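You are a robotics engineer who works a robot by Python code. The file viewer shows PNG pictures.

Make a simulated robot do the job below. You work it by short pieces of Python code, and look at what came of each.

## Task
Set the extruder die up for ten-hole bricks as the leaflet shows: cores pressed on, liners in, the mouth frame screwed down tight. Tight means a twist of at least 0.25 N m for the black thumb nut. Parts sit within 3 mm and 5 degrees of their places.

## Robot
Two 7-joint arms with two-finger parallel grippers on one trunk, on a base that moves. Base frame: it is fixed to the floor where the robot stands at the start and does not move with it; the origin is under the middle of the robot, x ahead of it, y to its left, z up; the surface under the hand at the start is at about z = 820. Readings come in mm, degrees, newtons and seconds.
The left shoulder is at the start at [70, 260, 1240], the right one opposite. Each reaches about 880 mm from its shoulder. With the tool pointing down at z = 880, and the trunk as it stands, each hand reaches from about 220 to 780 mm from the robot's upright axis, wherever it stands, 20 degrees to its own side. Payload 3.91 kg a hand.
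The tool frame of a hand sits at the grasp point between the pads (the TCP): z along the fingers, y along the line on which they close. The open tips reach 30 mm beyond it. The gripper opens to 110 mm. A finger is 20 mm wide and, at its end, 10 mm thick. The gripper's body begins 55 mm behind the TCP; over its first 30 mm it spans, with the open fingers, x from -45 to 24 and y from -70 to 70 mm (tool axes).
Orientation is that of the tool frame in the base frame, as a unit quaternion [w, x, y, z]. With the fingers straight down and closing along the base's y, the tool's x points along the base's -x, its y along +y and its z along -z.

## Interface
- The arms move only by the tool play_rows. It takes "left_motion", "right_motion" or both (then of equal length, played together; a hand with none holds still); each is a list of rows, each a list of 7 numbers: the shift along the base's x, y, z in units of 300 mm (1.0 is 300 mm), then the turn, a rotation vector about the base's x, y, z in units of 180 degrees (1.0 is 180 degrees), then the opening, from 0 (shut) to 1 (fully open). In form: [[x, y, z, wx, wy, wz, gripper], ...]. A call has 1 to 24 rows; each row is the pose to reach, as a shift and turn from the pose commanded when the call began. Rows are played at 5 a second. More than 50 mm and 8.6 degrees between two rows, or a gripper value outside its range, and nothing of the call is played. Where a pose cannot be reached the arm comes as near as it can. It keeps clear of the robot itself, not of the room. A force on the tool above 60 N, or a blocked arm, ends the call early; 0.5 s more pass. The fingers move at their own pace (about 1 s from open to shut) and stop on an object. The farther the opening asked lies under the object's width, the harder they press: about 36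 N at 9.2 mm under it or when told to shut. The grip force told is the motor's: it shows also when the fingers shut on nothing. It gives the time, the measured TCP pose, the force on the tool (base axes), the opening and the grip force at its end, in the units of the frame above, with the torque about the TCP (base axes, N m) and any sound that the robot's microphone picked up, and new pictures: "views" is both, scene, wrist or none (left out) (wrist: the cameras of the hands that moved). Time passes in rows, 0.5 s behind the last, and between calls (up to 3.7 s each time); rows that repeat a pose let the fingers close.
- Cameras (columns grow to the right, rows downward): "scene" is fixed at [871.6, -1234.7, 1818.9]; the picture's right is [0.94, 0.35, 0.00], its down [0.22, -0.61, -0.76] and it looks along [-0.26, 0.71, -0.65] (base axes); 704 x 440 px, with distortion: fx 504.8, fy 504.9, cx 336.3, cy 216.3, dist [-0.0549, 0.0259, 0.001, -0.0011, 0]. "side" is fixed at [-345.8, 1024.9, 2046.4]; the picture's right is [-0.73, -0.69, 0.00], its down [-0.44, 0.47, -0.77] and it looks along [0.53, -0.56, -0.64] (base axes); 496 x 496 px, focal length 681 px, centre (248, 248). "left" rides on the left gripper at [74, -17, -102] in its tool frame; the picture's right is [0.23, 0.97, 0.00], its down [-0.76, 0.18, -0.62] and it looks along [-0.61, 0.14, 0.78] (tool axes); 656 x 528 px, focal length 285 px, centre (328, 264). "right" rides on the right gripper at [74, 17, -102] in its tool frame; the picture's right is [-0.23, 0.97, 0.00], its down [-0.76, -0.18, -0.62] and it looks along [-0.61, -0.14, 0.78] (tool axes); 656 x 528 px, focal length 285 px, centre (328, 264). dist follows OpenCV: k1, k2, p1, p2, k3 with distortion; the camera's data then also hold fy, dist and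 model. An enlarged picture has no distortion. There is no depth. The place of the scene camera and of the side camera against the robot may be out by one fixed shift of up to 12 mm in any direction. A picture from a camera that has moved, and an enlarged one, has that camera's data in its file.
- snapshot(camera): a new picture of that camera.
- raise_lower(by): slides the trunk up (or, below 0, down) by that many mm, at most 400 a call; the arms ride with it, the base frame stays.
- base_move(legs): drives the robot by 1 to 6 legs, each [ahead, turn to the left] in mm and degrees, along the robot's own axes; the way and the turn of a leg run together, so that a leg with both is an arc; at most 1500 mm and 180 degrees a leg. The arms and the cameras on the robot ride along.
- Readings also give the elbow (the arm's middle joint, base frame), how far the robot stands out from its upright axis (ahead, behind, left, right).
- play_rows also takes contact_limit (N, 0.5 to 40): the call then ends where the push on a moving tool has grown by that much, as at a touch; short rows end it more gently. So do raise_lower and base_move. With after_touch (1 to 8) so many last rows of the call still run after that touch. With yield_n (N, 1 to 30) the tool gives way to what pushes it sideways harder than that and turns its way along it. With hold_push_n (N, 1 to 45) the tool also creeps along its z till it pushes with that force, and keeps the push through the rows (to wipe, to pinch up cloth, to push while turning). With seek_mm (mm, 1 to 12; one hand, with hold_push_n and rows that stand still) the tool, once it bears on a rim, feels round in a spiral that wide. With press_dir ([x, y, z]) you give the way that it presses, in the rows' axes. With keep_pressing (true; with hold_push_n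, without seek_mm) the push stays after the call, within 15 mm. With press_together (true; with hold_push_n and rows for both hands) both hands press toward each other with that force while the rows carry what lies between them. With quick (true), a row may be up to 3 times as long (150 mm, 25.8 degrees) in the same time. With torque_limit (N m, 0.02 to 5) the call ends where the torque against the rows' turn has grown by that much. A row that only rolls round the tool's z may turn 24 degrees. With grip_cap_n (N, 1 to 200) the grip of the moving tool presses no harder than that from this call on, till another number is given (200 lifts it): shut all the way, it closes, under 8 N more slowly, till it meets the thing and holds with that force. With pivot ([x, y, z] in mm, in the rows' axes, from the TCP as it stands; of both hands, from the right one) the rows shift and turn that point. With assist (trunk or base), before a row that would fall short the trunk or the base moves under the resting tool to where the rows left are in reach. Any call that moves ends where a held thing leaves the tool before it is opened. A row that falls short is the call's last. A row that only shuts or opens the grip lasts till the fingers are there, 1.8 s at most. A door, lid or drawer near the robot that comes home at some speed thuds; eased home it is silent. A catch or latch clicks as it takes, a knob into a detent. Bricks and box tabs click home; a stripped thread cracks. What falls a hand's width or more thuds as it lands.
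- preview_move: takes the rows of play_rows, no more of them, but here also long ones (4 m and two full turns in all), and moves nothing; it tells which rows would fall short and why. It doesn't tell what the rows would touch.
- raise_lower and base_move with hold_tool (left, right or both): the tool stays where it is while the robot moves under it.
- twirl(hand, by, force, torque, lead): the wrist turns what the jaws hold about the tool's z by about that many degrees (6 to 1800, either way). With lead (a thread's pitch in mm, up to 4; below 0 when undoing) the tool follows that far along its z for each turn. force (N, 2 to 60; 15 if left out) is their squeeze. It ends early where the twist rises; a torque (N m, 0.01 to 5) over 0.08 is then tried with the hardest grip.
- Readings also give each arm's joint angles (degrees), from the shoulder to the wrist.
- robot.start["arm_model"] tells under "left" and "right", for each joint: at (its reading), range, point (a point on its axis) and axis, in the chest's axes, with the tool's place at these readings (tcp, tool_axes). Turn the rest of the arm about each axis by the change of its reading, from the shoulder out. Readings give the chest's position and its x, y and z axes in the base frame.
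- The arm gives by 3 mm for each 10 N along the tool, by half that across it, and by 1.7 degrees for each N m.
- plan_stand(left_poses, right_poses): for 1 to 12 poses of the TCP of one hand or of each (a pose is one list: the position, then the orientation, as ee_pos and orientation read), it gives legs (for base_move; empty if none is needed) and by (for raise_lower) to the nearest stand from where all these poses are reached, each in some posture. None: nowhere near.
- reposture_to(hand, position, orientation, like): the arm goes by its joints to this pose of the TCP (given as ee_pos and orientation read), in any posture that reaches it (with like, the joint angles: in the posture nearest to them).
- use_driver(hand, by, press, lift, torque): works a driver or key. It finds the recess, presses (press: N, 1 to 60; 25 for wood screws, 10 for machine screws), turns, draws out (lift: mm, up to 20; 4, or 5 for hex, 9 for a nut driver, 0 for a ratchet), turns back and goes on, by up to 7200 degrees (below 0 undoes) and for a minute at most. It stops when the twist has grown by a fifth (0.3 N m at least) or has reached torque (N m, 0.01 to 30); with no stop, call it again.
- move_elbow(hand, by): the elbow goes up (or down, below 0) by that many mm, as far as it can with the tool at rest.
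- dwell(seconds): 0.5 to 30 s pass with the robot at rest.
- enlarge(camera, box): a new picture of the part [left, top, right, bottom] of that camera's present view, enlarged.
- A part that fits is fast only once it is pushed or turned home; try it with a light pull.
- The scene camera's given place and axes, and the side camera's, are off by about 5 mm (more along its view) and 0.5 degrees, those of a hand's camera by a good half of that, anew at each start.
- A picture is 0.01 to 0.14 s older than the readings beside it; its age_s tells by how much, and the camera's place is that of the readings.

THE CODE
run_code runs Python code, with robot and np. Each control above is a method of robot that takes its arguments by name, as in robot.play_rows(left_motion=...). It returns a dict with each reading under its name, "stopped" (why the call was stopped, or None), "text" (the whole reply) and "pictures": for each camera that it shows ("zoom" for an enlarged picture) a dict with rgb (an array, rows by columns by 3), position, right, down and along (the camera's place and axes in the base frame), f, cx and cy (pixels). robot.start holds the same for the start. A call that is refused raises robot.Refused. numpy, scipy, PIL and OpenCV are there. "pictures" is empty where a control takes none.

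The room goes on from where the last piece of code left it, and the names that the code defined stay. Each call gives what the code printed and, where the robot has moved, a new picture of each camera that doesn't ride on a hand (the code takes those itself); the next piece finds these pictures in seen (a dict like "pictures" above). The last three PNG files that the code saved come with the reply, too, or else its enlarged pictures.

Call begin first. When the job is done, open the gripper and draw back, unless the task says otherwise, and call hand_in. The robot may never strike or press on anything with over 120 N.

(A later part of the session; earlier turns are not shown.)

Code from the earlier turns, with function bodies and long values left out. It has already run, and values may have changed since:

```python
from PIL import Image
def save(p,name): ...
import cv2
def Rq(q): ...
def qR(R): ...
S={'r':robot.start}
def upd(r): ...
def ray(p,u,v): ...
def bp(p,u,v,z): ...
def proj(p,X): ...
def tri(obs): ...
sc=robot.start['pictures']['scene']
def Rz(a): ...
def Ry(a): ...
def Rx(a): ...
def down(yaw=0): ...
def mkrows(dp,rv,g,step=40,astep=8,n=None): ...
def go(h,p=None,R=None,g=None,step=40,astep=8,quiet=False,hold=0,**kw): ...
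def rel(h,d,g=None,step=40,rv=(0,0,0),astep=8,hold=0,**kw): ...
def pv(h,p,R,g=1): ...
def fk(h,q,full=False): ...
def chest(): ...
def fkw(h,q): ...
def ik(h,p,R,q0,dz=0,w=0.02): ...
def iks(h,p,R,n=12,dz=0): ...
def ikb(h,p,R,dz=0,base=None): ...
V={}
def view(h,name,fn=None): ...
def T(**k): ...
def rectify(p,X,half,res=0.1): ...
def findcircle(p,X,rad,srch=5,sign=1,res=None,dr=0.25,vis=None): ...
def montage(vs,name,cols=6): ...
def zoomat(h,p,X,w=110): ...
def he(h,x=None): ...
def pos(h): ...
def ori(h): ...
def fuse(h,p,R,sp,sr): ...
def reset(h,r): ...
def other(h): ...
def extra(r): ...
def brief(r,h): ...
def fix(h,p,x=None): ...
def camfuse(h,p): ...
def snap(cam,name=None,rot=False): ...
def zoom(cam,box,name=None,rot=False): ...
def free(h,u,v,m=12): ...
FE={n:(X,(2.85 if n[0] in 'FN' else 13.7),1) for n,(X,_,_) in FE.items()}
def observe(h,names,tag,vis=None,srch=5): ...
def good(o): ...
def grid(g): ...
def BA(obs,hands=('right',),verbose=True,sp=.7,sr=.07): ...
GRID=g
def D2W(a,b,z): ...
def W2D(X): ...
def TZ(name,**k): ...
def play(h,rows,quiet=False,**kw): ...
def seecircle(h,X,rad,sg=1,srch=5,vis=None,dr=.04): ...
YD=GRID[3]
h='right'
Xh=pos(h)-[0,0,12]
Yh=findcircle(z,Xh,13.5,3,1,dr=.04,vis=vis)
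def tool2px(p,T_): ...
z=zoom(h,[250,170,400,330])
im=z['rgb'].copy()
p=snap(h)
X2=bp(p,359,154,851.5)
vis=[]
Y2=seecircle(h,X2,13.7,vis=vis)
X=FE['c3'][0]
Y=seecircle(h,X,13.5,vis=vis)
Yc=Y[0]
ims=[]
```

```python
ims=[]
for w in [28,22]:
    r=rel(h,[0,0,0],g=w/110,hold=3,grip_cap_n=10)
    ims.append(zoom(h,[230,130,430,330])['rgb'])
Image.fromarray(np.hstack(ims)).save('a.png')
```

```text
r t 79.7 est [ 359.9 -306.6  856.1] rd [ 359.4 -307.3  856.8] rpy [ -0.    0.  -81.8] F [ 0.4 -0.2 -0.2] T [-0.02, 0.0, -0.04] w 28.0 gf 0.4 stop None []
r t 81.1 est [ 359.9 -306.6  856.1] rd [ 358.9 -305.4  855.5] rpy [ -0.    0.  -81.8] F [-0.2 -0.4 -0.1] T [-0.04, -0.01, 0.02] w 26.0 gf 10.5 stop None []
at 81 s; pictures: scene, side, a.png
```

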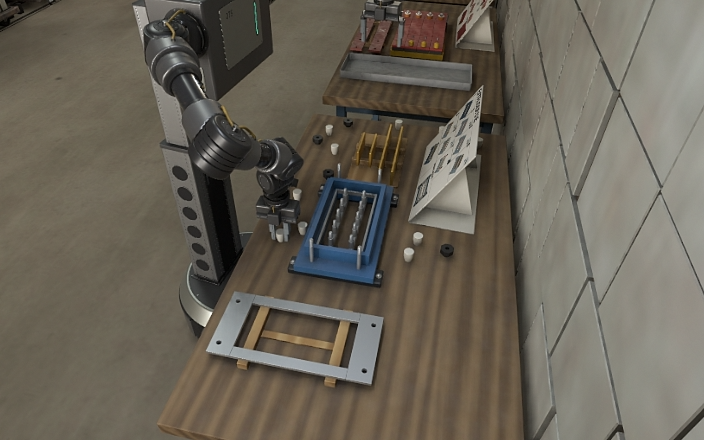

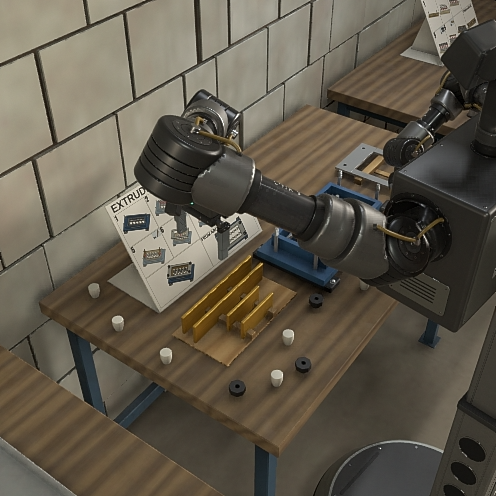

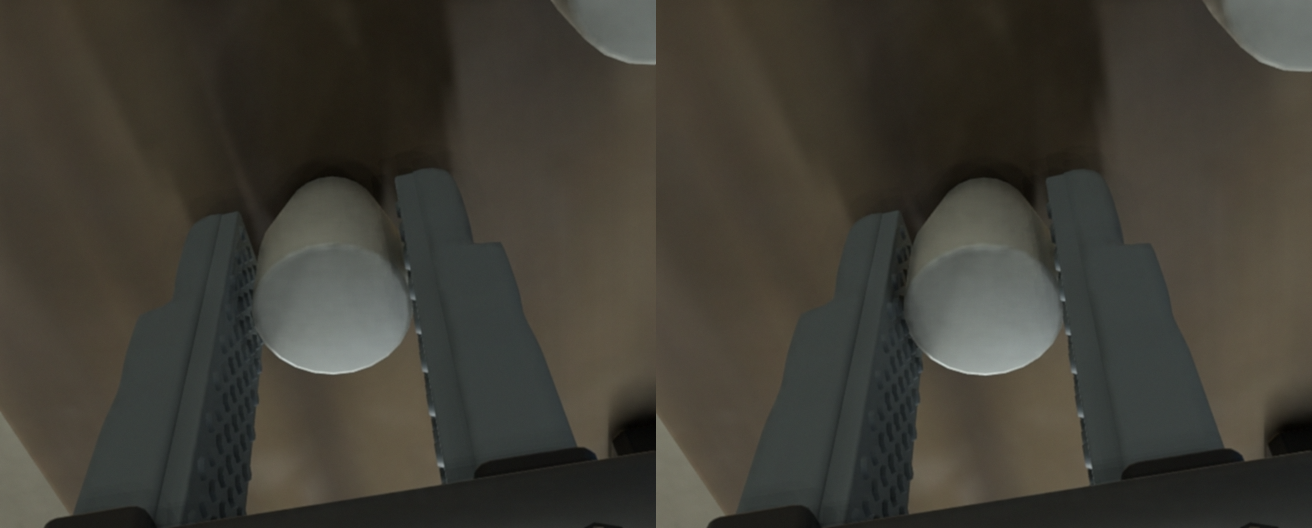

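```python
go(h,[Yc[0],Yc[1],1000],step=25,hold=1)
def inhand(h,zt,rad=13.4,sg=1,vis=None,dr=.04):
    Xh=pos(h)+ori(h).apply([0,0,zt]);p=snap(h);z=zoomat(h,p,Xh,170)
    Yh=findcircle(z,Xh,rad,3,sg,dr=dr,vis=vis);o=ori(h).inv().apply(Yh[0]-pos(h));return o,Yh[1],Yh[2]
vis=[];print(inhand(h,4.5,vis=vis))
PIN=grid(GRID);X=PIN['F4']
go(h,[X[0],X[1],1000],down(270+YD),hold=1)
go(h,[X[0],X[1],965],down(270+YD),hold=2,step=15)
print(inhand(h,4.5,vis=vis))
def overlay(h,name,box=[200,40,470,300],pins=None):
    z=zoom(h,box);im=z['rgb'].copy();th=np.linspace(0,2*np.pi,16,endpoint=False)
    for n,X in PIN.items():
        for a in th:
            u,v=proj(z,X+2.85*np.array([np.cos(a),np.sin(a),0]));cv2.circle(im,(int(u),int(v)),1,(255,0,0),-1)
    for (A,B,zz) in [(64,132,874),(72,140,896.5)]:
        c=[(A,B),(-A,B),(-A,-B),(A,-B),(A,B)]
        for i in range(4):
            for t_ in np.linspace(0,1,50):
                X=D2W(*(np.array(c[i])*(1-t_)+np.array(c[i+1])*t_),zz)
                if (X-z['position'])@z['along']>20:
                    u,v=proj(z,X);cv2.circle(im,(int(u),int(v)),1,(0,255,0),-1)
    if name: Image.fromarray(im).save(name)
    return im
overlay(h,'a.png');montage(vis,'b.png',2)
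```

```text
r t 82.9 est [ 359.2 -307.5 1000.3] rd [ 358.2 -307.9 1000.5] rpy [  0.    0.1 -81.9] F [-0.9  0.1 -0.6] T [0.01, -0.02, 0.0] w 26.0 gf 10.7 stop None []
(array([-0.81, -0.33,  4.66]), np.float64(13.499149945318138), np.float64(1.7154039050436647))
r t 84.7 est [ 568.1 -300.9 1000.6] rd [ 568.1 -300.1 1000.9] rpy [ -0.    0.1 -81.8] F [-1.  -0.4 -0.2] T [0.01, 0.0, -0.01] w 26.0 gf 10.3 stop None []
r t 85.8 est [ 568.5 -302.6  965.2] rd [ 568.9 -302.4  965.4] rpy [ -0.2   0.  -81.2] F [-0.4 -0.8  0.1] T [0.01, 0.01, 0.0] w 26.0 gf 10.6 stop None []
(array([-0.86, -0.41,  4.78]), np.float64(13.502108689932781), np.float64(1.4150013017781344))
at 86 s; pictures: scene, side, a.png, b.png
```

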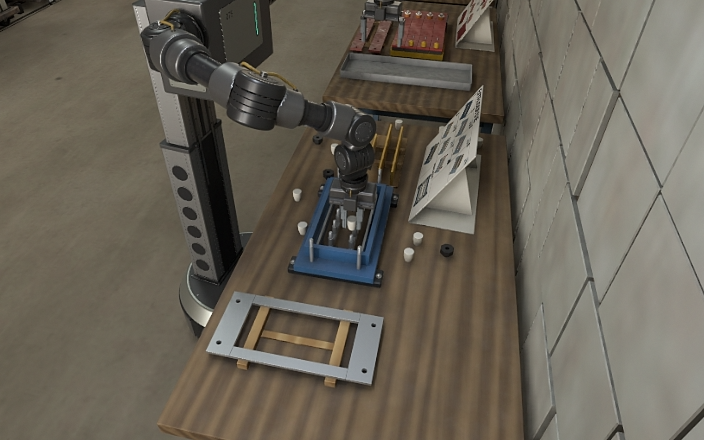

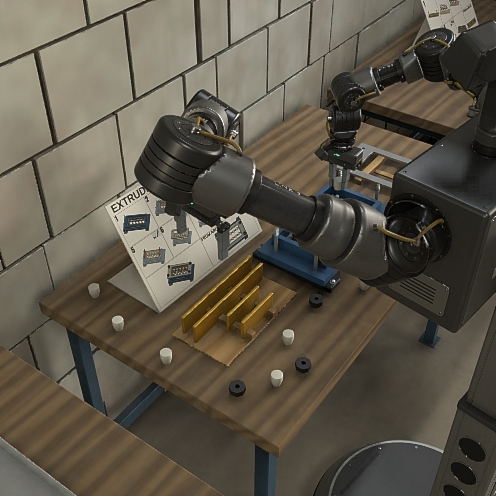

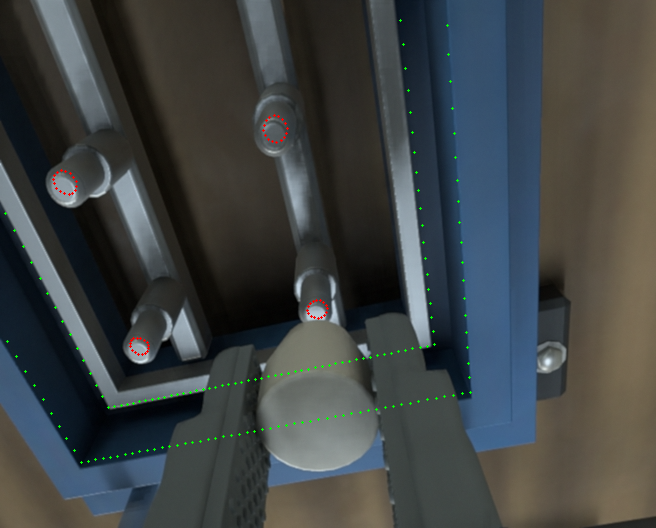

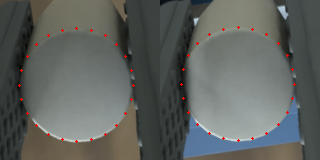

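```python
def align_core(h,pin,zt,vis,tries=3):
    X=PIN[pin]
    for i in range(tries):
        o,_,s1=inhand(h,zt,vis=vis if i==0 else None);C=pos(h)+ori(h).apply(o)
        Yp,rr,s2=seecircle(h,X,2.9,srch=2.5,vis=vis)
        d=(Yp-C)[:2];print(' pin-model',(Yp-X)[:2],'r',round(rr,2),'s',round(s2,2),'inhand',o,'d',d)
        if s2<1.1 or not 2.6<rr<3.3: print('weak');return False
        if np.abs(d).max()<0.35: return True
        rel(h,[d[0],d[1],0],hold=2,quiet=True)
    return True
go(h,[X[0],X[1],970],down(270+YD),hold=2)
vis=[];align_core(h,'F4',4.5,vis);montage(vis,'b.png',4)
rel(h,[0,0,943-pos(h)[2]],step=10,hold=1)
ims=[zoom(h,[230,130,430,330])['rgb']]
r=rel(h,[0,0,-20],step=2,contact_limit=6)
ims.append(zoom(h,[230,130,430,330])['rgb'])
Image.fromarray(np.hstack(ims)).save('a.png')
```

```text
r t 86.5 est [ 568.4 -302.8  969.6] rd [ 568.7 -303.3  968.6] rpy [  0.2   0.1 -81.7] F [-0.4 -0.4 -0.1] T [0.01, 0.0, 0.01] w 26.0 gf 10.7 stop None []
 pin-model [-0.73 -1.84] r 2.87 s 1.67 inhand [-0.7  -0.34  4.48] d [-0.61 -0.98]
 pin-model [-1.56 -1.68] r 2.86 s 1.67 inhand [-0.68 -0.32  4.45] d [-0.83  0.15]
 pin-model [-1.51 -1.08] r 2.84 s 1.63 inhand [-0.79 -0.35  4.66] d [-0.28  0.89]
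r t 90.1 est [ 567.4 -303.3  942.6] rd [ 568.1 -304.3  940.6] rpy [  0.3   0.2 -81.8] F [-0.9 -0.1 -0.1] T [0.0, -0.01, 0.04] w 26.0 gf 10.6 stop None []
r t 92.5 est [ 567.5 -303.1  922.8] rd [ 567.7 -302.6  924.4] rpy [  0.4   0.2 -81.7] F [0.9 1.4 0. ] T [0.02, -0.04, 0.01] w 26.0 gf 10.7 stop None []
at 92 s; pictures: scene, side, b.png, a.png
```

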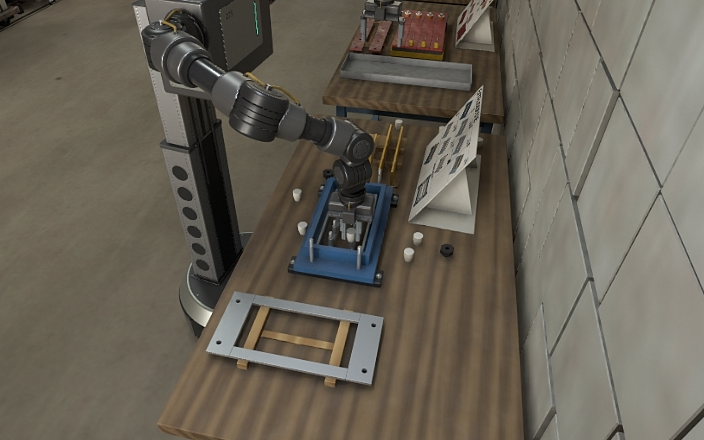

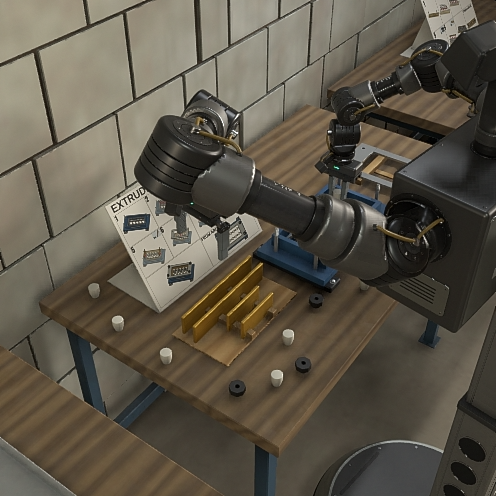

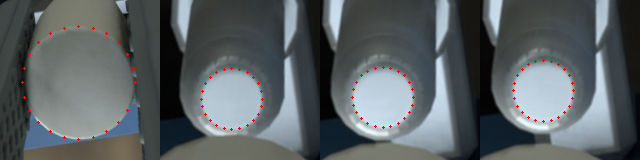

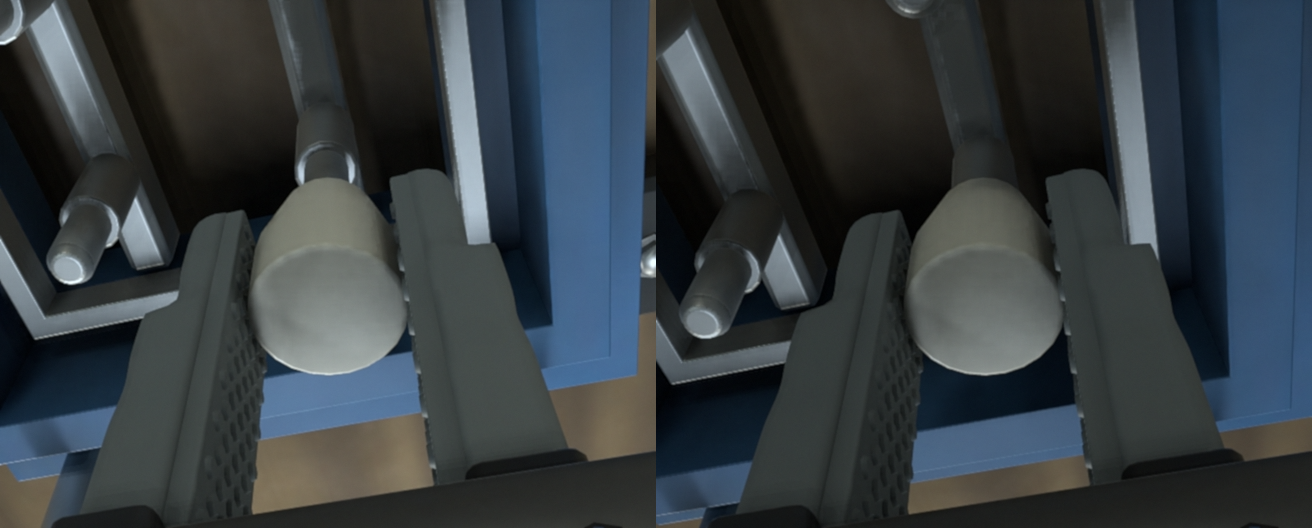

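```python
for i in range(6):
    r=rel(h,[0,0,-1.5],step=.75,hold=2)
    if r[h+'_contact_force'][2]>6: break
vis=[];print(inhand(h,4.5,vis=vis))
zoom(h,[230,130,430,330],'a.png')
```

```text
r t 93.3 est [ 567.4 -303.3  921.3] rd [ 567.7 -304.2  920.8] rpy [  0.4   0.2 -81.7] F [ 0.5  0.  -0.3] T [-0.01, -0.01, 0.01] w 26.0 gf 10.8 stop None []
r t 94.2 est [ 567.6 -303.3  919.8] rd [ 568.3 -303.5  919.7] rpy [  0.4   0.2 -81.7] F [ 0.5 -0.7  1.9] T [-0.02, 0.07, -0.01] w 26.0 gf 10.6 stop None ['heard: snap']
r t 95.1 est [ 567.7 -303.4  918.5] rd [ 568.3 -303.5  919.7] rpy [  0.4   0.2 -81.7] F [0.2 0.2 5.7] T [-0.05, 0.06, 0.01] w 26.0 gf 11.2 stop None []
r t 96.0 est [ 567.7 -303.4  917.4] rd [ 568.2 -303.5  919.7] rpy [  0.4   0.1 -81.7] F [ 1.9 -0.6  9.3] T [-0.02, 0.08, 0.01] w 26.0 gf 10.7 stop None []
(array([-2.95, -0.76,  7.63]), np.float64(13.881736221290836), np.float64(2.313447649223763))
at 96 s; pictures: scene, side, a.png
```

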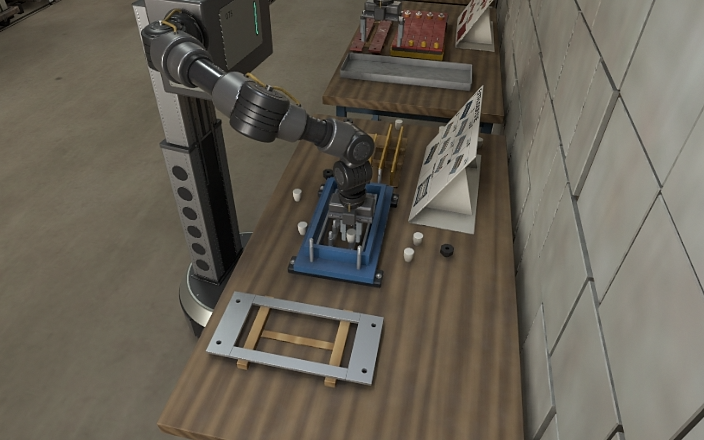

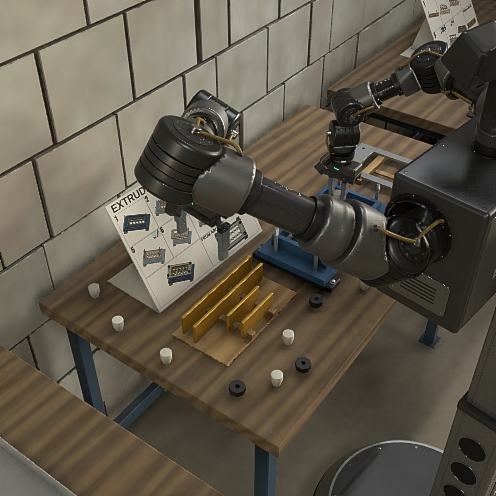

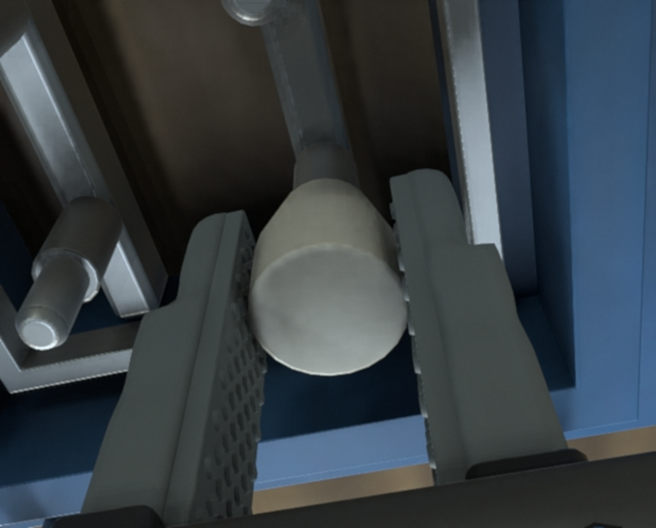

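```python
for i in range(3):
    r=rel(h,[0,0,1.8],step=.9,hold=2)
    if r[h+'_contact_force'][2]<-3: break
```

```text
r t 96.9 est [ 567.9 -302.8  920.8] rd [ 568.2 -303.5  919.7] rpy [  0.4   0.2 -81.7] F [1.5 0.6 3. ] T [0.01, -0.02, 0.03] w 26.0 gf 11.2 stop None []
r t 97.8 est [ 568.  -303.1  921.5] rd [ 568.2 -303.5  919.7] rpy [  0.4   0.2 -81.7] F [ 1.4  0.8 -0.2] T [0.01, -0.03, 0.02] w 26.0 gf 10.0 stop None []
r t 98.7 est [ 568.2 -303.6  919.8] rd [ 568.2 -303.6  919.7] rpy [  0.4   0.1 -81.7] F [ 2.9  1.4 -3.7] T [0.04, -0.06, 0.04] w 26.0 gf 10.4 stop None []
at 99 s; pictures: scene, side
```

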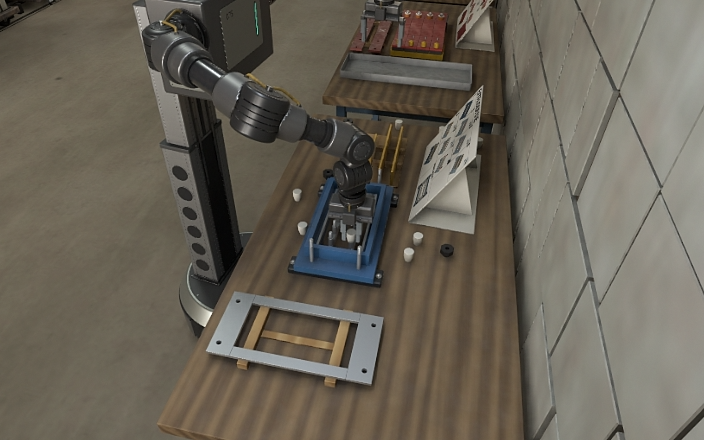

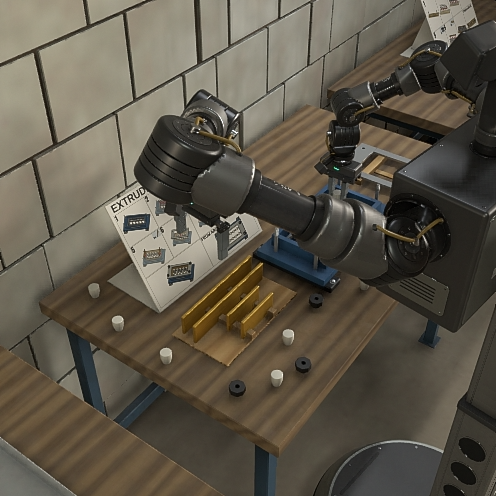

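```python
rel(h,[0,0,-1.5],hold=1);rel(h,[0,0,0],g=38/110,hold=1)
go(h,[568,-303,1000],down(270+YD),step=20,hold=1)
def inhand(h,zt,rad=13.5,sg=1,vis=None,dr=.04):
    p=snap(h);Xh=pos(h)+ori(h).apply([0,0,zt]);z=zoomat(h,p,Xh,170)
    Yh=findcircle(z,Xh,rad,3,sg,dr=dr,vis=vis);o=ori(h).inv().apply(Yh[0]-pos(h));return o,Yh[1],Yh[2]
ZC=851.5
def pick_core(h,X,R,vis,zsafe=1000,w0=45,via=True):
    if via: go(h,[X[0],X[1],zsafe],R,g=w0/110,quiet=True)
    go(h,[X[0],X[1],ZC+60],R,g=w0/110,hold=2,step=30,quiet=True)
    Y,rr,s=seecircle(h,np.array([X[0],X[1],ZC]),13.5,vis=vis);print(' core',Y,round(rr,2),round(s,2))
    assert s>1.5 and 13<rr<14.1
    go(h,[Y[0],Y[1],876],R,step=15,hold=1,quiet=True)
    Y2,rr,s=seecircle(h,Y,13.5,srch=3,vis=vis);print(' core',Y2,round(rr,2),round(s,2))
    assert s>1.5 and np.abs(Y2-Y).max()<2.5
    r=go(h,[Y2[0],Y2[1],856],R,step=10,hold=1,contact_limit=5,quiet=True);assert not r['stopped']
    rel(h,[0,0,0],g=33/110,hold=1,grip_cap_n=10,quiet=True)
    rel(h,[0,0,0],g=28/110,hold=2,grip_cap_n=10,quiet=True)
    r=rel(h,[0,0,0],g=22/110,hold=3,grip_cap_n=10)
    assert 24.5<r[h+'_width']<27.5
    r=rel(h,[0,0,zsafe-856],step=25,hold=1);assert 24.5<r[h+'_width']<27.5
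def align_core(h,pin,zt,vis,tries=2):
    X=PIN[pin]
    for i in range(tries):
        o,_,s1=inhand(h,zt,vis=vis if i==0 else None);C=pos(h)+ori(h).apply(o)
        Yp,rr,s2=seecircle(h,X,2.9,srch=3,vis=vis)
        d=(Yp-C)[:2];print(' pin-model',(Yp-X)[:2],'r',round(rr,2),'s',round(s2,2),'inhand',o,round(s1,2),'d',d)
        if s2<1.1 or not 2.6<rr<3.3 or s1<0.9: print('weak');return None
        if np.abs(d).max()<0.8 or i==tries-1: return d
        rel(h,[d[0],d[1],0],hold=2,quiet=True)
def press_core(h,d):
    rel(h,[d[0],d[1],944-pos(h)[2]],step=10,hold=1,quiet=True)
    r=rel(h,[0,0,-20],step=2,contact_limit=5);assert not r['stopped']
    snapd=False;tot=0
    for i in range(9):
        r=rel(h,[0,0,-1.5],step=.75,hold=2,quiet=True);snapd|='snap' in r['text']
        if r[h+'_contact_force'][2]>7.5: break
    brief(r,h);z0=r[h+'_ee_pos'][2];assert snapd and z0<922.5
    for i in range(5):
        r=rel(h,[0,0,1.8],step=.9,hold=2,quiet=True)
        if r[h+'_contact_force'][2]<-2.5: break
    print(' pull',r[h+'_contact_force'],r[h+'_ee_pos'][2]-z0);assert r[h+'_contact_force'][2]<-2.5
    rel(h,[0,0,-1.5],hold=1,quiet=True);rel(h,[0,0,0],g=38/110,hold=1,quiet=True)
    rel(h,[0,0,80],step=20,hold=1)
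def place_core(h,pin,R,vis):
    X=PIN[pin]
    go(h,[X[0],X[1],1000],R,hold=1,quiet=True);go(h,[X[0],X[1],970],R,hold=2,step=15,quiet=True)
    d=align_core(h,pin,4.5,vis);assert d is not None and np.abs(d).max()<2
    press_core(h,d)
for n,yaw in [('c2',188),('c1',278),('c4',98),('c5',98)]:
    X=FE[n][0];print(n,ikb('right',[X[0],X[1],856],down(yaw)))
vis=[];pick_core(h,FE['c2'][0],down(180+YD),vis,w0=42)
montage(vis,'a.png',2)
```

```text
r t 99.2 est [ 568.2 -303.6  919. ] rd [ 568.2 -303.6  919.7] rpy [  0.4   0.1 -81.7] F [ 2.9  0.3 -1.3] T [-0.01, -0.01, 0.05] w 26.0 gf 10.7 stop None []
r t 100.3 est [ 568.2 -303.6  919. ] rd [ 567.3 -304.5  920.7] rpy [  0.4   0.1 -81.7] F [-1.   0.4 -0.7] T [-0.01, 0.0, -0.02] w 38.3 gf 0.1 stop None []
r t 101.7 est [ 567.5 -303.7 1000.8] rd [ 566.8 -304.7 1001.9] rpy [  0.    0.  -81.8] F [ 0.5 -0.4  0.2] T [-0.03, -0.02, 0.02] w 38.3 gf 0.1 stop None []
c2 (array([  73.69,   36.96, -113.1 ,  109.22,  -62.34,  -22.73,  -28.69]), np.float64(21.663640614457037))
c1 (array([  75.25,   11.92, -122.12,  116.79,  -63.96,  -28.28,  -85.6 ]), np.float64(20.04253535926012))
c4 None
c5 None
 core [ 405.06 -256.6   851.5 ] 13.44 2.45
 core [ 405.26 -256.46  851.5 ] 13.15 1.59
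r t 111.4 est [ 405.3 -256.3  855.7] rd [ 405.6 -255.9  854.7] rpy [  -0.    -0.  -171.7] F [-0.8 -0.4 -0.1] T [0.01, 0.0, 0.01] w 26.5 gf 8.3 stop None []
r t 113.0 est [ 405.8 -256.  1000.3] rd [ 406.2 -255.7 1000.8] rpy [  -0.1   -0.  -171.8] F [ 0.2 -0.7  0. ] T [0.01, 0.0, 0.0] w 26.5 gf 8.5 stop None []
at 113 s; pictures: scene, side, a.png
```

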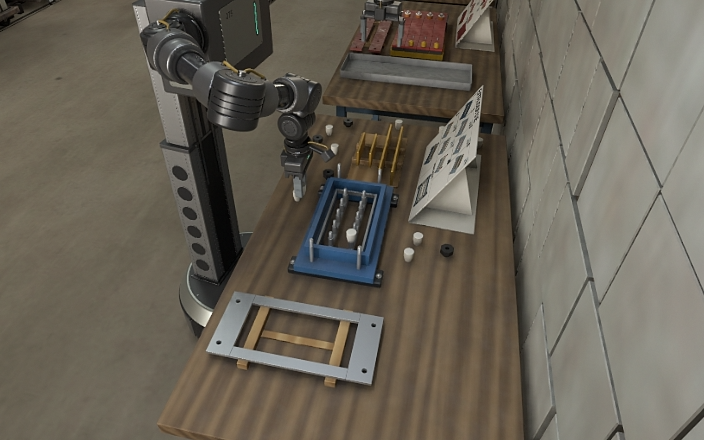

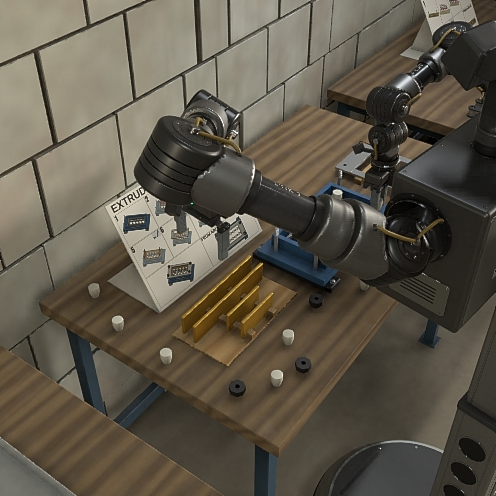

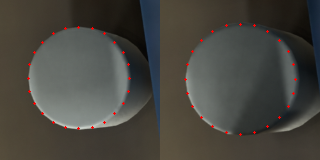

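```python
rel(h,[0,0,0],g=18/110,hold=2,grip_cap_n=10)
vis=[];place_core(h,'F3',down(270+YD),vis);montage(vis,'a.png',3)
overlay(h,'b.png')
```

```text
r t 113.8 est [ 405.8 -256.  1000.3] rd [ 406.2 -256.6 1000. ] rpy [  -0.1   -0.  -171.8] F [-0.3  0.3  0.2] T [0.02, 0.0, -0.01] w 26.5 gf 8.3 stop None []
 pin-model [-0.26 -1.8 ] r 2.87 s 1.71 inhand [-1.18  0.02  4.5 ] 1.23 d [ 0.08 -0.41]
r t 121.3 est [ 561.4 -255.8  923.9] rd [ 562. -256.  924.] rpy [ -0.2   0.2 -81.8] F [ 0.   0.  -1.6] T [-0.05, 0.01, -0.01] w 26.5 gf 8.4 stop None []
r t 124.9 est [ 561.7 -256.1  918.6] rd [ 562.5 -256.1  920.4] rpy [ -0.2   0.2 -81.8] F [-0.3  0.1  3.3] T [-0.03, 0.03, -0.03] w 26.5 gf 8.5 stop None ['heard: snap']
r t 126.7 est [ 562.4 -256.1  919.6] rd [ 562.4 -256.1  920.4] rpy [ -0.2   0.2 -81.8] F [ 0.8 -1.7  9.9] T [-0.05, -0.02, -0.06] w 26.5 gf 8.7 stop None []
 pull [2.5, -2.3, -2.9] 0.0
r t 132.0 est [ 562.4 -256.6  999.9] rd [ 562.3 -257.2 1000.2] rpy [ -0.1   0.2 -81.9] F [ 0.2 -0.1  0.5] T [-0.01, 0.02, 0.01] w 37.5 gf 0.2 stop None []
at 132 s; pictures: scene, side, a.png, b.png
```

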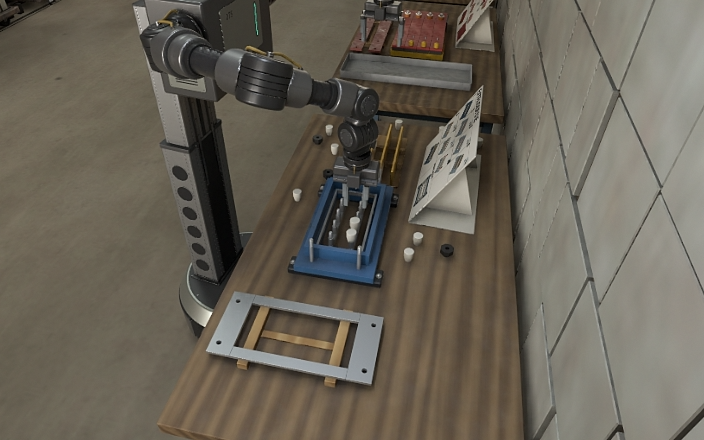

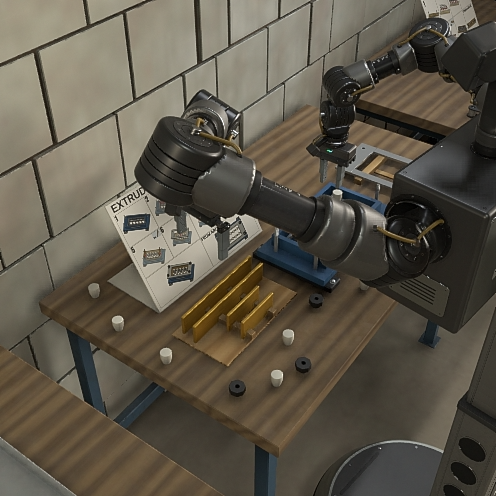

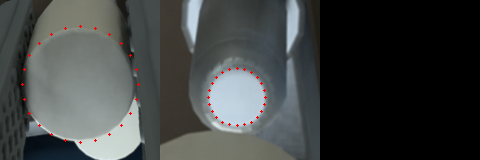

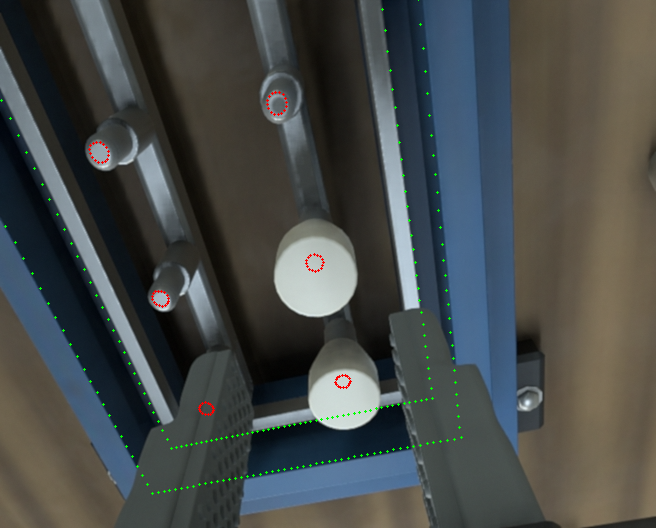

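```python
vis=[];pick_core(h,FE['c1'][0],down(270+YD),vis)
place_core(h,'F2',down(270+YD),vis);montage(vis,'a.png',5)
for dz in [0,-50,-100,-150]:
  for n,yaw in [('c4',98),('c5',98),('n1',98)]:
    X=FE[n][0];print(dz,n,ikb('right',[X[0],X[1],856],down(yaw),dz))
```

```text
core [ 330.03 -120.64  851.5 ] 13.49 2.54
 core [ 330.34 -120.84  851.5 ] 13.36 2.26
r t 142.1 est [ 330.4 -121.1  855.7] rd [ 330.5 -122.4  855.1] rpy [  0.2   0.1 -81.3] F [ 0.  -0.3 -0.3] T [0.02, 0.01, 0.0] w 26.7 gf 7.8 stop None []
r t 143.9 est [ 329.7 -122.1  999.2] rd [ 329.  -123.   998.8] rpy [  0.2   0.1 -81.4] F [-0.8  0.2  0.2] T [0.02, 0.0, -0.03] w 26.7 gf 7.9 stop None []
 pin-model [ 0.67 -1.44] r 2.9 s 1.78 inhand [-0.24 -0.12  4.5 ] 1.46 d [ 1.22 -1.27]
 pin-model [ 0.41 -1.03] r 2.87 s 1.61 inhand [-0.26 -0.12  4.5 ] 1.46 d [0.19 0.47]
r t 151.3 est [ 555.2 -208.5  924.2] rd [ 555.  -209.8  925.1] rpy [  0.2  -0.1 -81.9] F [-0.7 -0.5  0.3] T [-0.03, 0.03, -0.03] w 26.7 gf 7.9 stop None []
r t 155.8 est [ 555.4 -209.3  916.8] rd [ 555.2 -210.5  918.5] rpy [  0.2  -0.1 -81.9] F [-1.6 -2.   4.7] T [0.0, 0.0, 0.02] w 26.7 gf 8.1 stop None ['heard: snap']
r t 156.7 est [ 555.1 -210.5  918.4] rd [ 555.1 -210.5  918.5] rpy [  0.2  -0.1 -81.9] F [-0.8 -2.6 10. ] T [-0.03, 0.04, -0.01] w 26.5 gf 8.0 stop None []
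 pull [-1.3, 0.1, -6.0] 0.0
r t 162.1 est [ 556.  -210.5  998.5] rd [ 557.1 -210.4  999.4] rpy [  0.3  -0.1 -81.9] F [-0.4 -0.8  0.1] T [0.02, 0.01, -0.01] w 37.7 gf 0.0 stop None []
0 c4 None
0 c5 None
0 n1 None
-50 c4 None
-50 c5 (array([ 62.82,  -0.18,  -0.6 ,  16.42,  -2.44, -79.25, -95.19]), np.float64(14.418639793853156))
-50 n1 None
-100 c4 (array([ 64.94,  -5.07,  -2.99,  21.07,  -8.39, -86.09, -83.79]), np.float64(17.934283829061144))
-100 c5 (array([ 62.79,   2.86,   0.59,  25.89, -31.72, -88.5 , -69.13]), np.float64(23.889120747199648))
-100 n1 None
-150 c4 (array([ 67.78,  -3.12,   0.14,  24.25, -32.12, -92.45, -63.08]), np.float64(19.8768536927971))
-150 c5 (array([ 65.36,   2.84,   6.15,  29.21, -44.19, -96.32, -59.14]), np.float64(18.676558872234864))
-150 n1 None
at 162 s; pictures: scene, side, a.png
```

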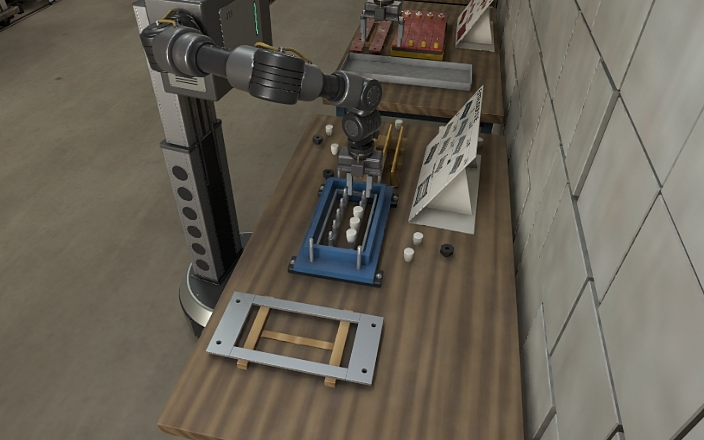

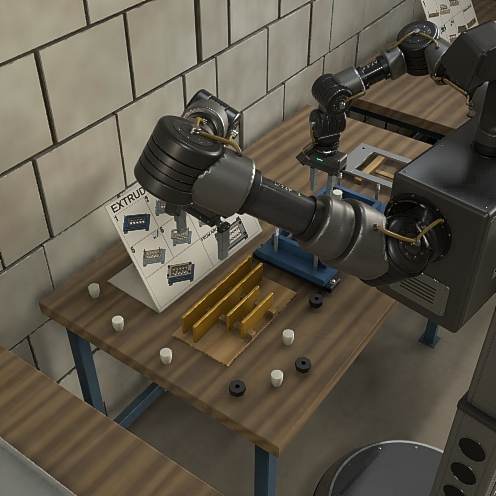

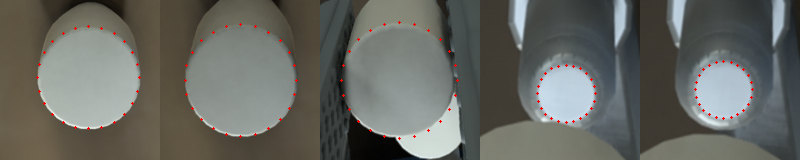

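```python
print(bp(V['r1'],565,0,820),bp(V['r1'],546,225,820),bp(V['l1'],127,0,820),bp(V['l1'],175,198,820),bp(sc,157,428,820),bp(sc,318,116,820))
zoom('scene',[120,0,340,350],'a.png')
zoom('side',[290,150,496,496],'b.png')
print(S['r']['robot x, y, heading'],S['r']['stands out'])
```

```text
[ 254.69 -244.11  820.  ] [211.22  41.5  820.  ] [179.66 379.51 820.  ] [212.2  114.56 820.  ] [ 352.13 -893.24  820.  ] [184.76 420.6  820.  ]
[-1.2, -0.4, -0.3] [615.0, 284.0, 584.0, 463.0]
at 162 s; pictures: a.png, b.png
```

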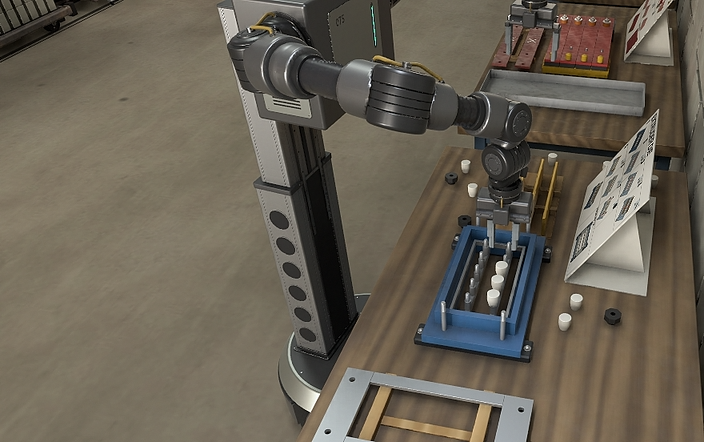

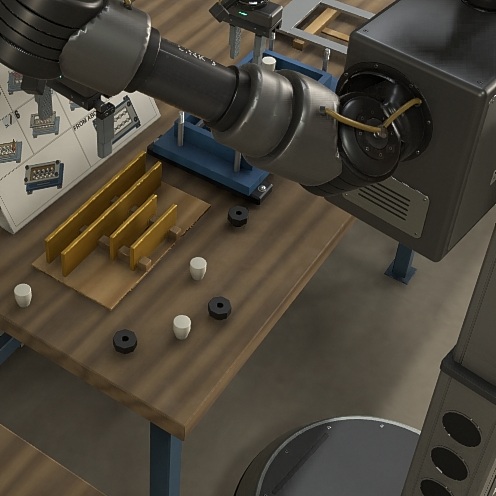

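```python
def after(r):
    upd(r)
    for hh in ('left','right'): reset(hh,r)
    print('base',r['robot x, y, heading'],'chest',r['chest position'],'stop',r['stopped'],extra(r));brief(r,'left');brief(r,'right');return r
go('right',[520,-230,1100],down(225),g=45/110)
r=after(robot.base_move(legs=[[0,30]]))
for dz in [0,-60,-120]:
  for n,X,yaw in [('c4',FE['c4'][0],98),('c5',FE['c5'][0],98),('n1',FE['n1'][0],98),('F0',PIN['F0']+[0,0,70],278)]:
    print(dz,n,ikb('right',[X[0],X[1],max(856,X[2])],down(yaw),dz))
```

```text
r t 164.0 est [ 520.5 -229.2 1100. ] rd [ 520.9 -228.6 1100. ] rpy [  -0.1   -0.  -135.1] F [ 0.  -0.2  0.5] T [-0.01, -0.03, 0.0] w 44.6 gf 0.0 stop None []
base [-1.6, -3.2, 29.8] chest [-1.3, 0.7, 1328.8] stop None []
l t 166.4 est [ 228.4  507.6 1199.1] rd [ 228.4  507.6 1199.1] rpy [  0.1   0.1 -60.3] F [0.2 0.3 1.4] T [-0.04, -0.01, -0.07] w 109.5 gf 0.1 stop None []
r t 166.4 est [ 563.7   58.5 1100.3] rd [ 563.7   58.5 1100.3] rpy [  -0.2   -0.1 -105.3] F [0.9 0.3 0.9] T [-0.01, 0.01, -0.04] w 44.6 gf 0.2 stop None []
0 c4 (array([  71.39,   46.72, -102.68,   55.14,  -61.13,    4.  ,   32.48]), np.float64(22.871834726211276))
0 c5 (array([ 68.76,  54.64, -99.94,  57.54, -60.34,   3.81,  26.59]), np.float64(23.6612110613982))
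0 n1 (array([ 51.03,  25.17,  17.63,  22.95,  -5.6 , -78.21, -93.31]), np.float64(20.952860214232746))
0 F0 (array([  94.71,   54.51, -118.33,  119.09,  -67.01,   -9.16,  -96.39]), np.float64(16.99284409315483))
-60 c4 (array([  81.66,   50.59, -109.5 ,   65.24,  -64.11,    5.72,   38.47]), np.float64(19.887570738333494))
-60 c5 (array([  79.85,   58.8 , -107.06,   67.03,  -64.18,    4.91,   31.75]), np.float64(19.82212606206889))
-60 n1 (array([ 49.82,  27.52,  21.17,  34.67, -34.76, -89.74, -67.86]), np.float64(25.258563180782218))
-60 F0 (array([ 107.17,   54.63, -122.59,  123.96,  -69.22,   -1.83,  -92.24]), np.float64(14.777739067041765))
-120 c4 (array([  92.55,   52.55, -116.31,   72.03,  -67.21,    8.82,   42.49]), np.float64(16.79399050211221))
-120 c5 (array([  92.13,   61.01, -114.71,   73.42,  -68.29,    7.4 ,   35.19]), np.float64(15.711467607817909))
-120 n1 (array([  52.74,   26.7 ,   28.8 ,   40.84,  -47.39, -101.33,  -59.28]), np.float64(13.67355896872553))
-120 F0 (array([ 119.17,   54.14, -125.61,  126.77,  -71.12,    6.72,  -89.9 ]), np.float64(12.884466731582833))
at 166 s; pictures: scene, side
```

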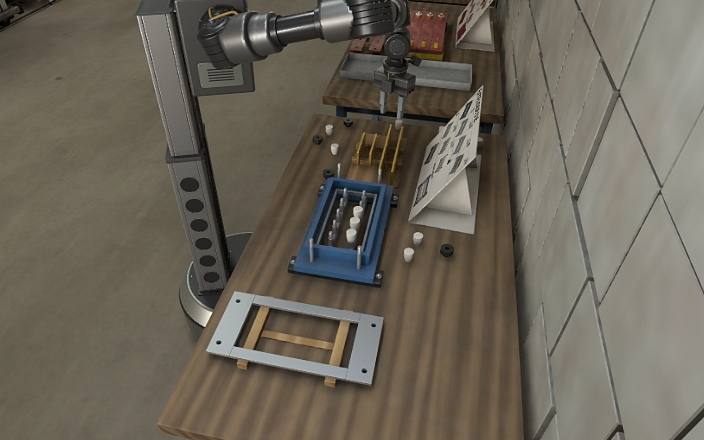

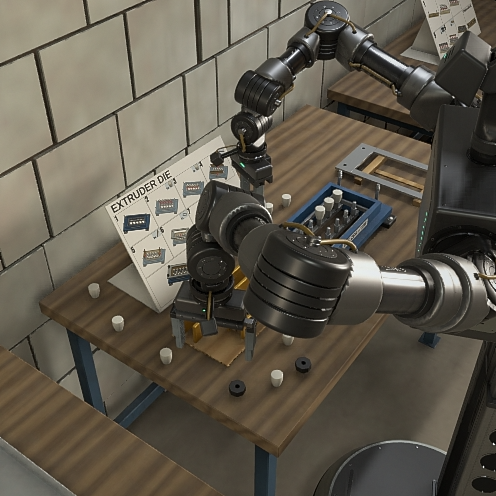

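```python
h='right'
go(h,[600,-230,1060],down(188))
vis=[];pick_core(h,FE['c5'][0],down(90+YD),vis)
go(h,[620,-220,1010],down(188))
place_core(h,'F1',down(270+YD),vis);montage(vis,'a.png',5)
```

```text
r t 168.8 est [ 602.1 -231.  1059.3] rd [ 602.8 -231.3 1059. ] rpy [   0.1    0.1 -172.1] F [ 0.2 -0.2  0.5] T [-0.01, 0.02, 0.0] w 44.6 gf 0.0 stop None []
 core [ 718.18 -254.67  851.5 ] 13.49 2.53
 core [ 716.58 -255.39  851.5 ] 13.37 2.26
r t 178.9 est [ 717.1 -255.4  856. ] rd [ 718.3 -255.3  857.1] rpy [ 0.  -0.1 98.2] F [-0.8  0.1  0. ] T [-0.02, 0.0, -0.02] w 26.3 gf 9.8 stop None []
r t 180.7 est [ 718.2 -255.2 1001. ] rd [ 719.2 -255.  1001.9] rpy [ 0.2 -0.1 98.2] F [-0.4  0.5 -1.4] T [-0.02, -0.02, 0.0] w 26.3 gf 9.6 stop None []
r t 183.4 est [ 620.3 -220.4 1010.5] rd [ 620.5 -220.6 1010.7] rpy [   0.     0.1 -171.9] F [ 0.  -0.3  0. ] T [-0.01, -0.04, 0.0] w 26.3 gf 9.2 stop None []
 pin-model [ 0.82 -2.05] r 3.19 s 1.25 inhand [-0.81  0.27  4.5 ] 1.13 d [ 0.81 -1.81]
 pin-model [ 0.27 -2.56] r 3.24 s 1.32 inhand [-0.85  0.28  4.5 ] 1.13 d [-0.7  -0.55]
r t 191.3 est [ 547.6 -161.   924. ] rd [ 548.  -160.9  923.6] rpy [ -0.   -0.1 -81.9] F [ 0.1  0.1 -0.6] T [0.01, 0.01, 0.02] w 26.3 gf 9.3 stop None []
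r t 194.0 est [ 548.2 -161.   919.9] rd [ 548.8 -160.6  920.4] rpy [  0.   -0.1 -82. ] F [1.1 1.6 2.4] T [-0.01, -0.05, -0.04] w 26.3 gf 9.3 stop None ['heard: snap']
r t 195.8 est [ 548.8 -160.6  920.3] rd [ 548.8 -160.6  920.4] rpy [  0.1  -0.1 -82. ] F [ 1.8  1.  11.1] T [-0.01, -0.02, 0.0] w 26.3 gf 9.4 stop None []
 pull [1.2, 4.9, -7.6] 0.10000000000002274
r t 202.8 est [ 547.9 -161.5 1001.2] rd [ 546.3 -162.9 1003.1] rpy [  0.1  -0.1 -82. ] F [ 0.1 -0.3 -0.6] T [0.0, 0.02, -0.01] w 38.2 gf 0.0 stop None []
at 203 s; pictures: scene, side, a.png
```

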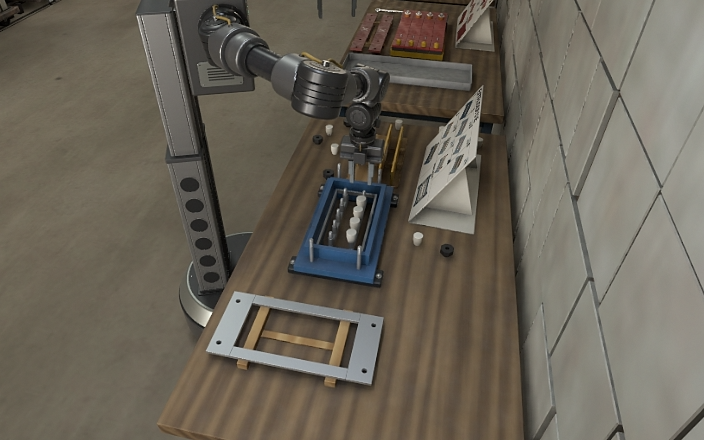

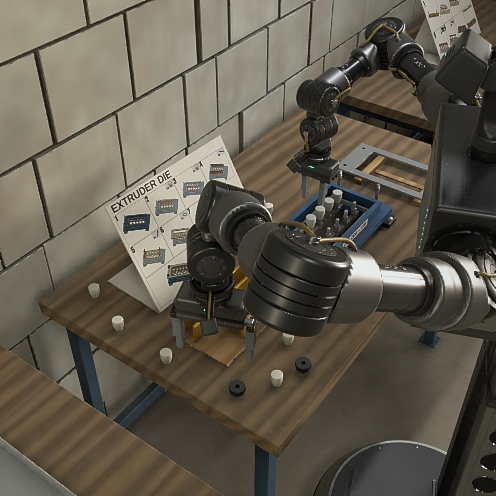

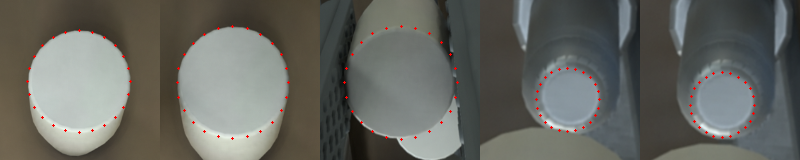

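```python
go(h,[600,-220,1030],down(188))
go(h,[680,-230,1020],down(96))
vis=[];pick_core(h,FE['c4'][0],down(96),vis)
go(h,[680,-230,1020],down(96))
go(h,[600,-200,1020],down(188))
place_core(h,'F0',down(270+YD),vis);montage(vis,'a.png',5)
```

```text
r t 205.6 est [ 600.3 -219.8 1031. ] rd [ 600.4 -219.7 1031.5] rpy [  -0.2    0.  -172. ] F [ 0.7  0.8 -0.2] T [-0.03, -0.02, 0.0] w 38.2 gf 0.1 stop None []
r t 208.6 est [ 679.4 -230.5 1019.9] rd [ 679.1 -230.7 1019.8] rpy [ 0.1  0.  95.9] F [-0.4  0.3  0.9] T [-0.02, 0.0, 0.01] w 38.2 gf 0.0 stop None []
 core [ 726.42 -185.2   851.5 ] 13.45 2.44
 core [ 726.5  -184.77  851.5 ] 13.43 2.16
r t 216.6 est [ 726.3 -184.8  856. ] rd [ 725.3 -185.2  856. ] rpy [ 0.  0. 96.] F [-0.6  0.6  1.2] T [-0.04, -0.01, 0.0] w 26.1 gf 7.3 stop None []
r t 218.4 est [ 726.1 -185.7  999.9] rd [ 726.  -186.5  999.8] rpy [ 0.   0.1 95.9] F [-0.3  0.  -0.2] T [-0.01, -0.02, 0.0] w 26.1 gf 7.2 stop None []
r t 219.2 est [ 680.2 -230.8 1020.8] rd [ 680.6 -231.9 1022. ] rpy [-0.1  0.  95.9] F [-0.4  0.2  0.2] T [0.0, -0.01, 0.03] w 26.1 gf 7.4 stop None []
r t 222.2 est [ 601.5 -199.3 1019.7] rd [ 602.2 -199.  1019.6] rpy [  -0.2   -0.1 -171.8] F [-0.7 -0.4  0.2] T [0.02, 0.03, -0.01] w 26.1 gf 7.2 stop None []
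 pin-model [ 1.53 -2.63] r 2.89 s 1.2 inhand [-0.67  0.21  4.5 ] 1.19 d [ 1.94 -2.31]
 pin-model [ 0.61 -1.91] r 3.57 s 1.47 inhand [-0.71  0.22  4.5 ] 1.19 d [-0.97  0.76]
weak
Traceback (most recent call last):
  File "code36", line 7, in <module>
    place_core(h,'F0',down(270+YD),vis);montage(vis,'a.png',5)
    ~~~~~~~~~~^^^^^^^^^^^^^^^^^^^^^^^^^
  File "code30", line 48, in place_core
    d=align_core(h,pin,4.5,vis);assert d is not None and np.abs(d).max()<2
                                       ^^^^^^^^^^^^^^^^^^^^^^^^^^^^^^^^^^^
AssertionError
at 227 s; pictures: scene, side, 510_zoom.png, 513_zoom.png, 515_zoom.png
```

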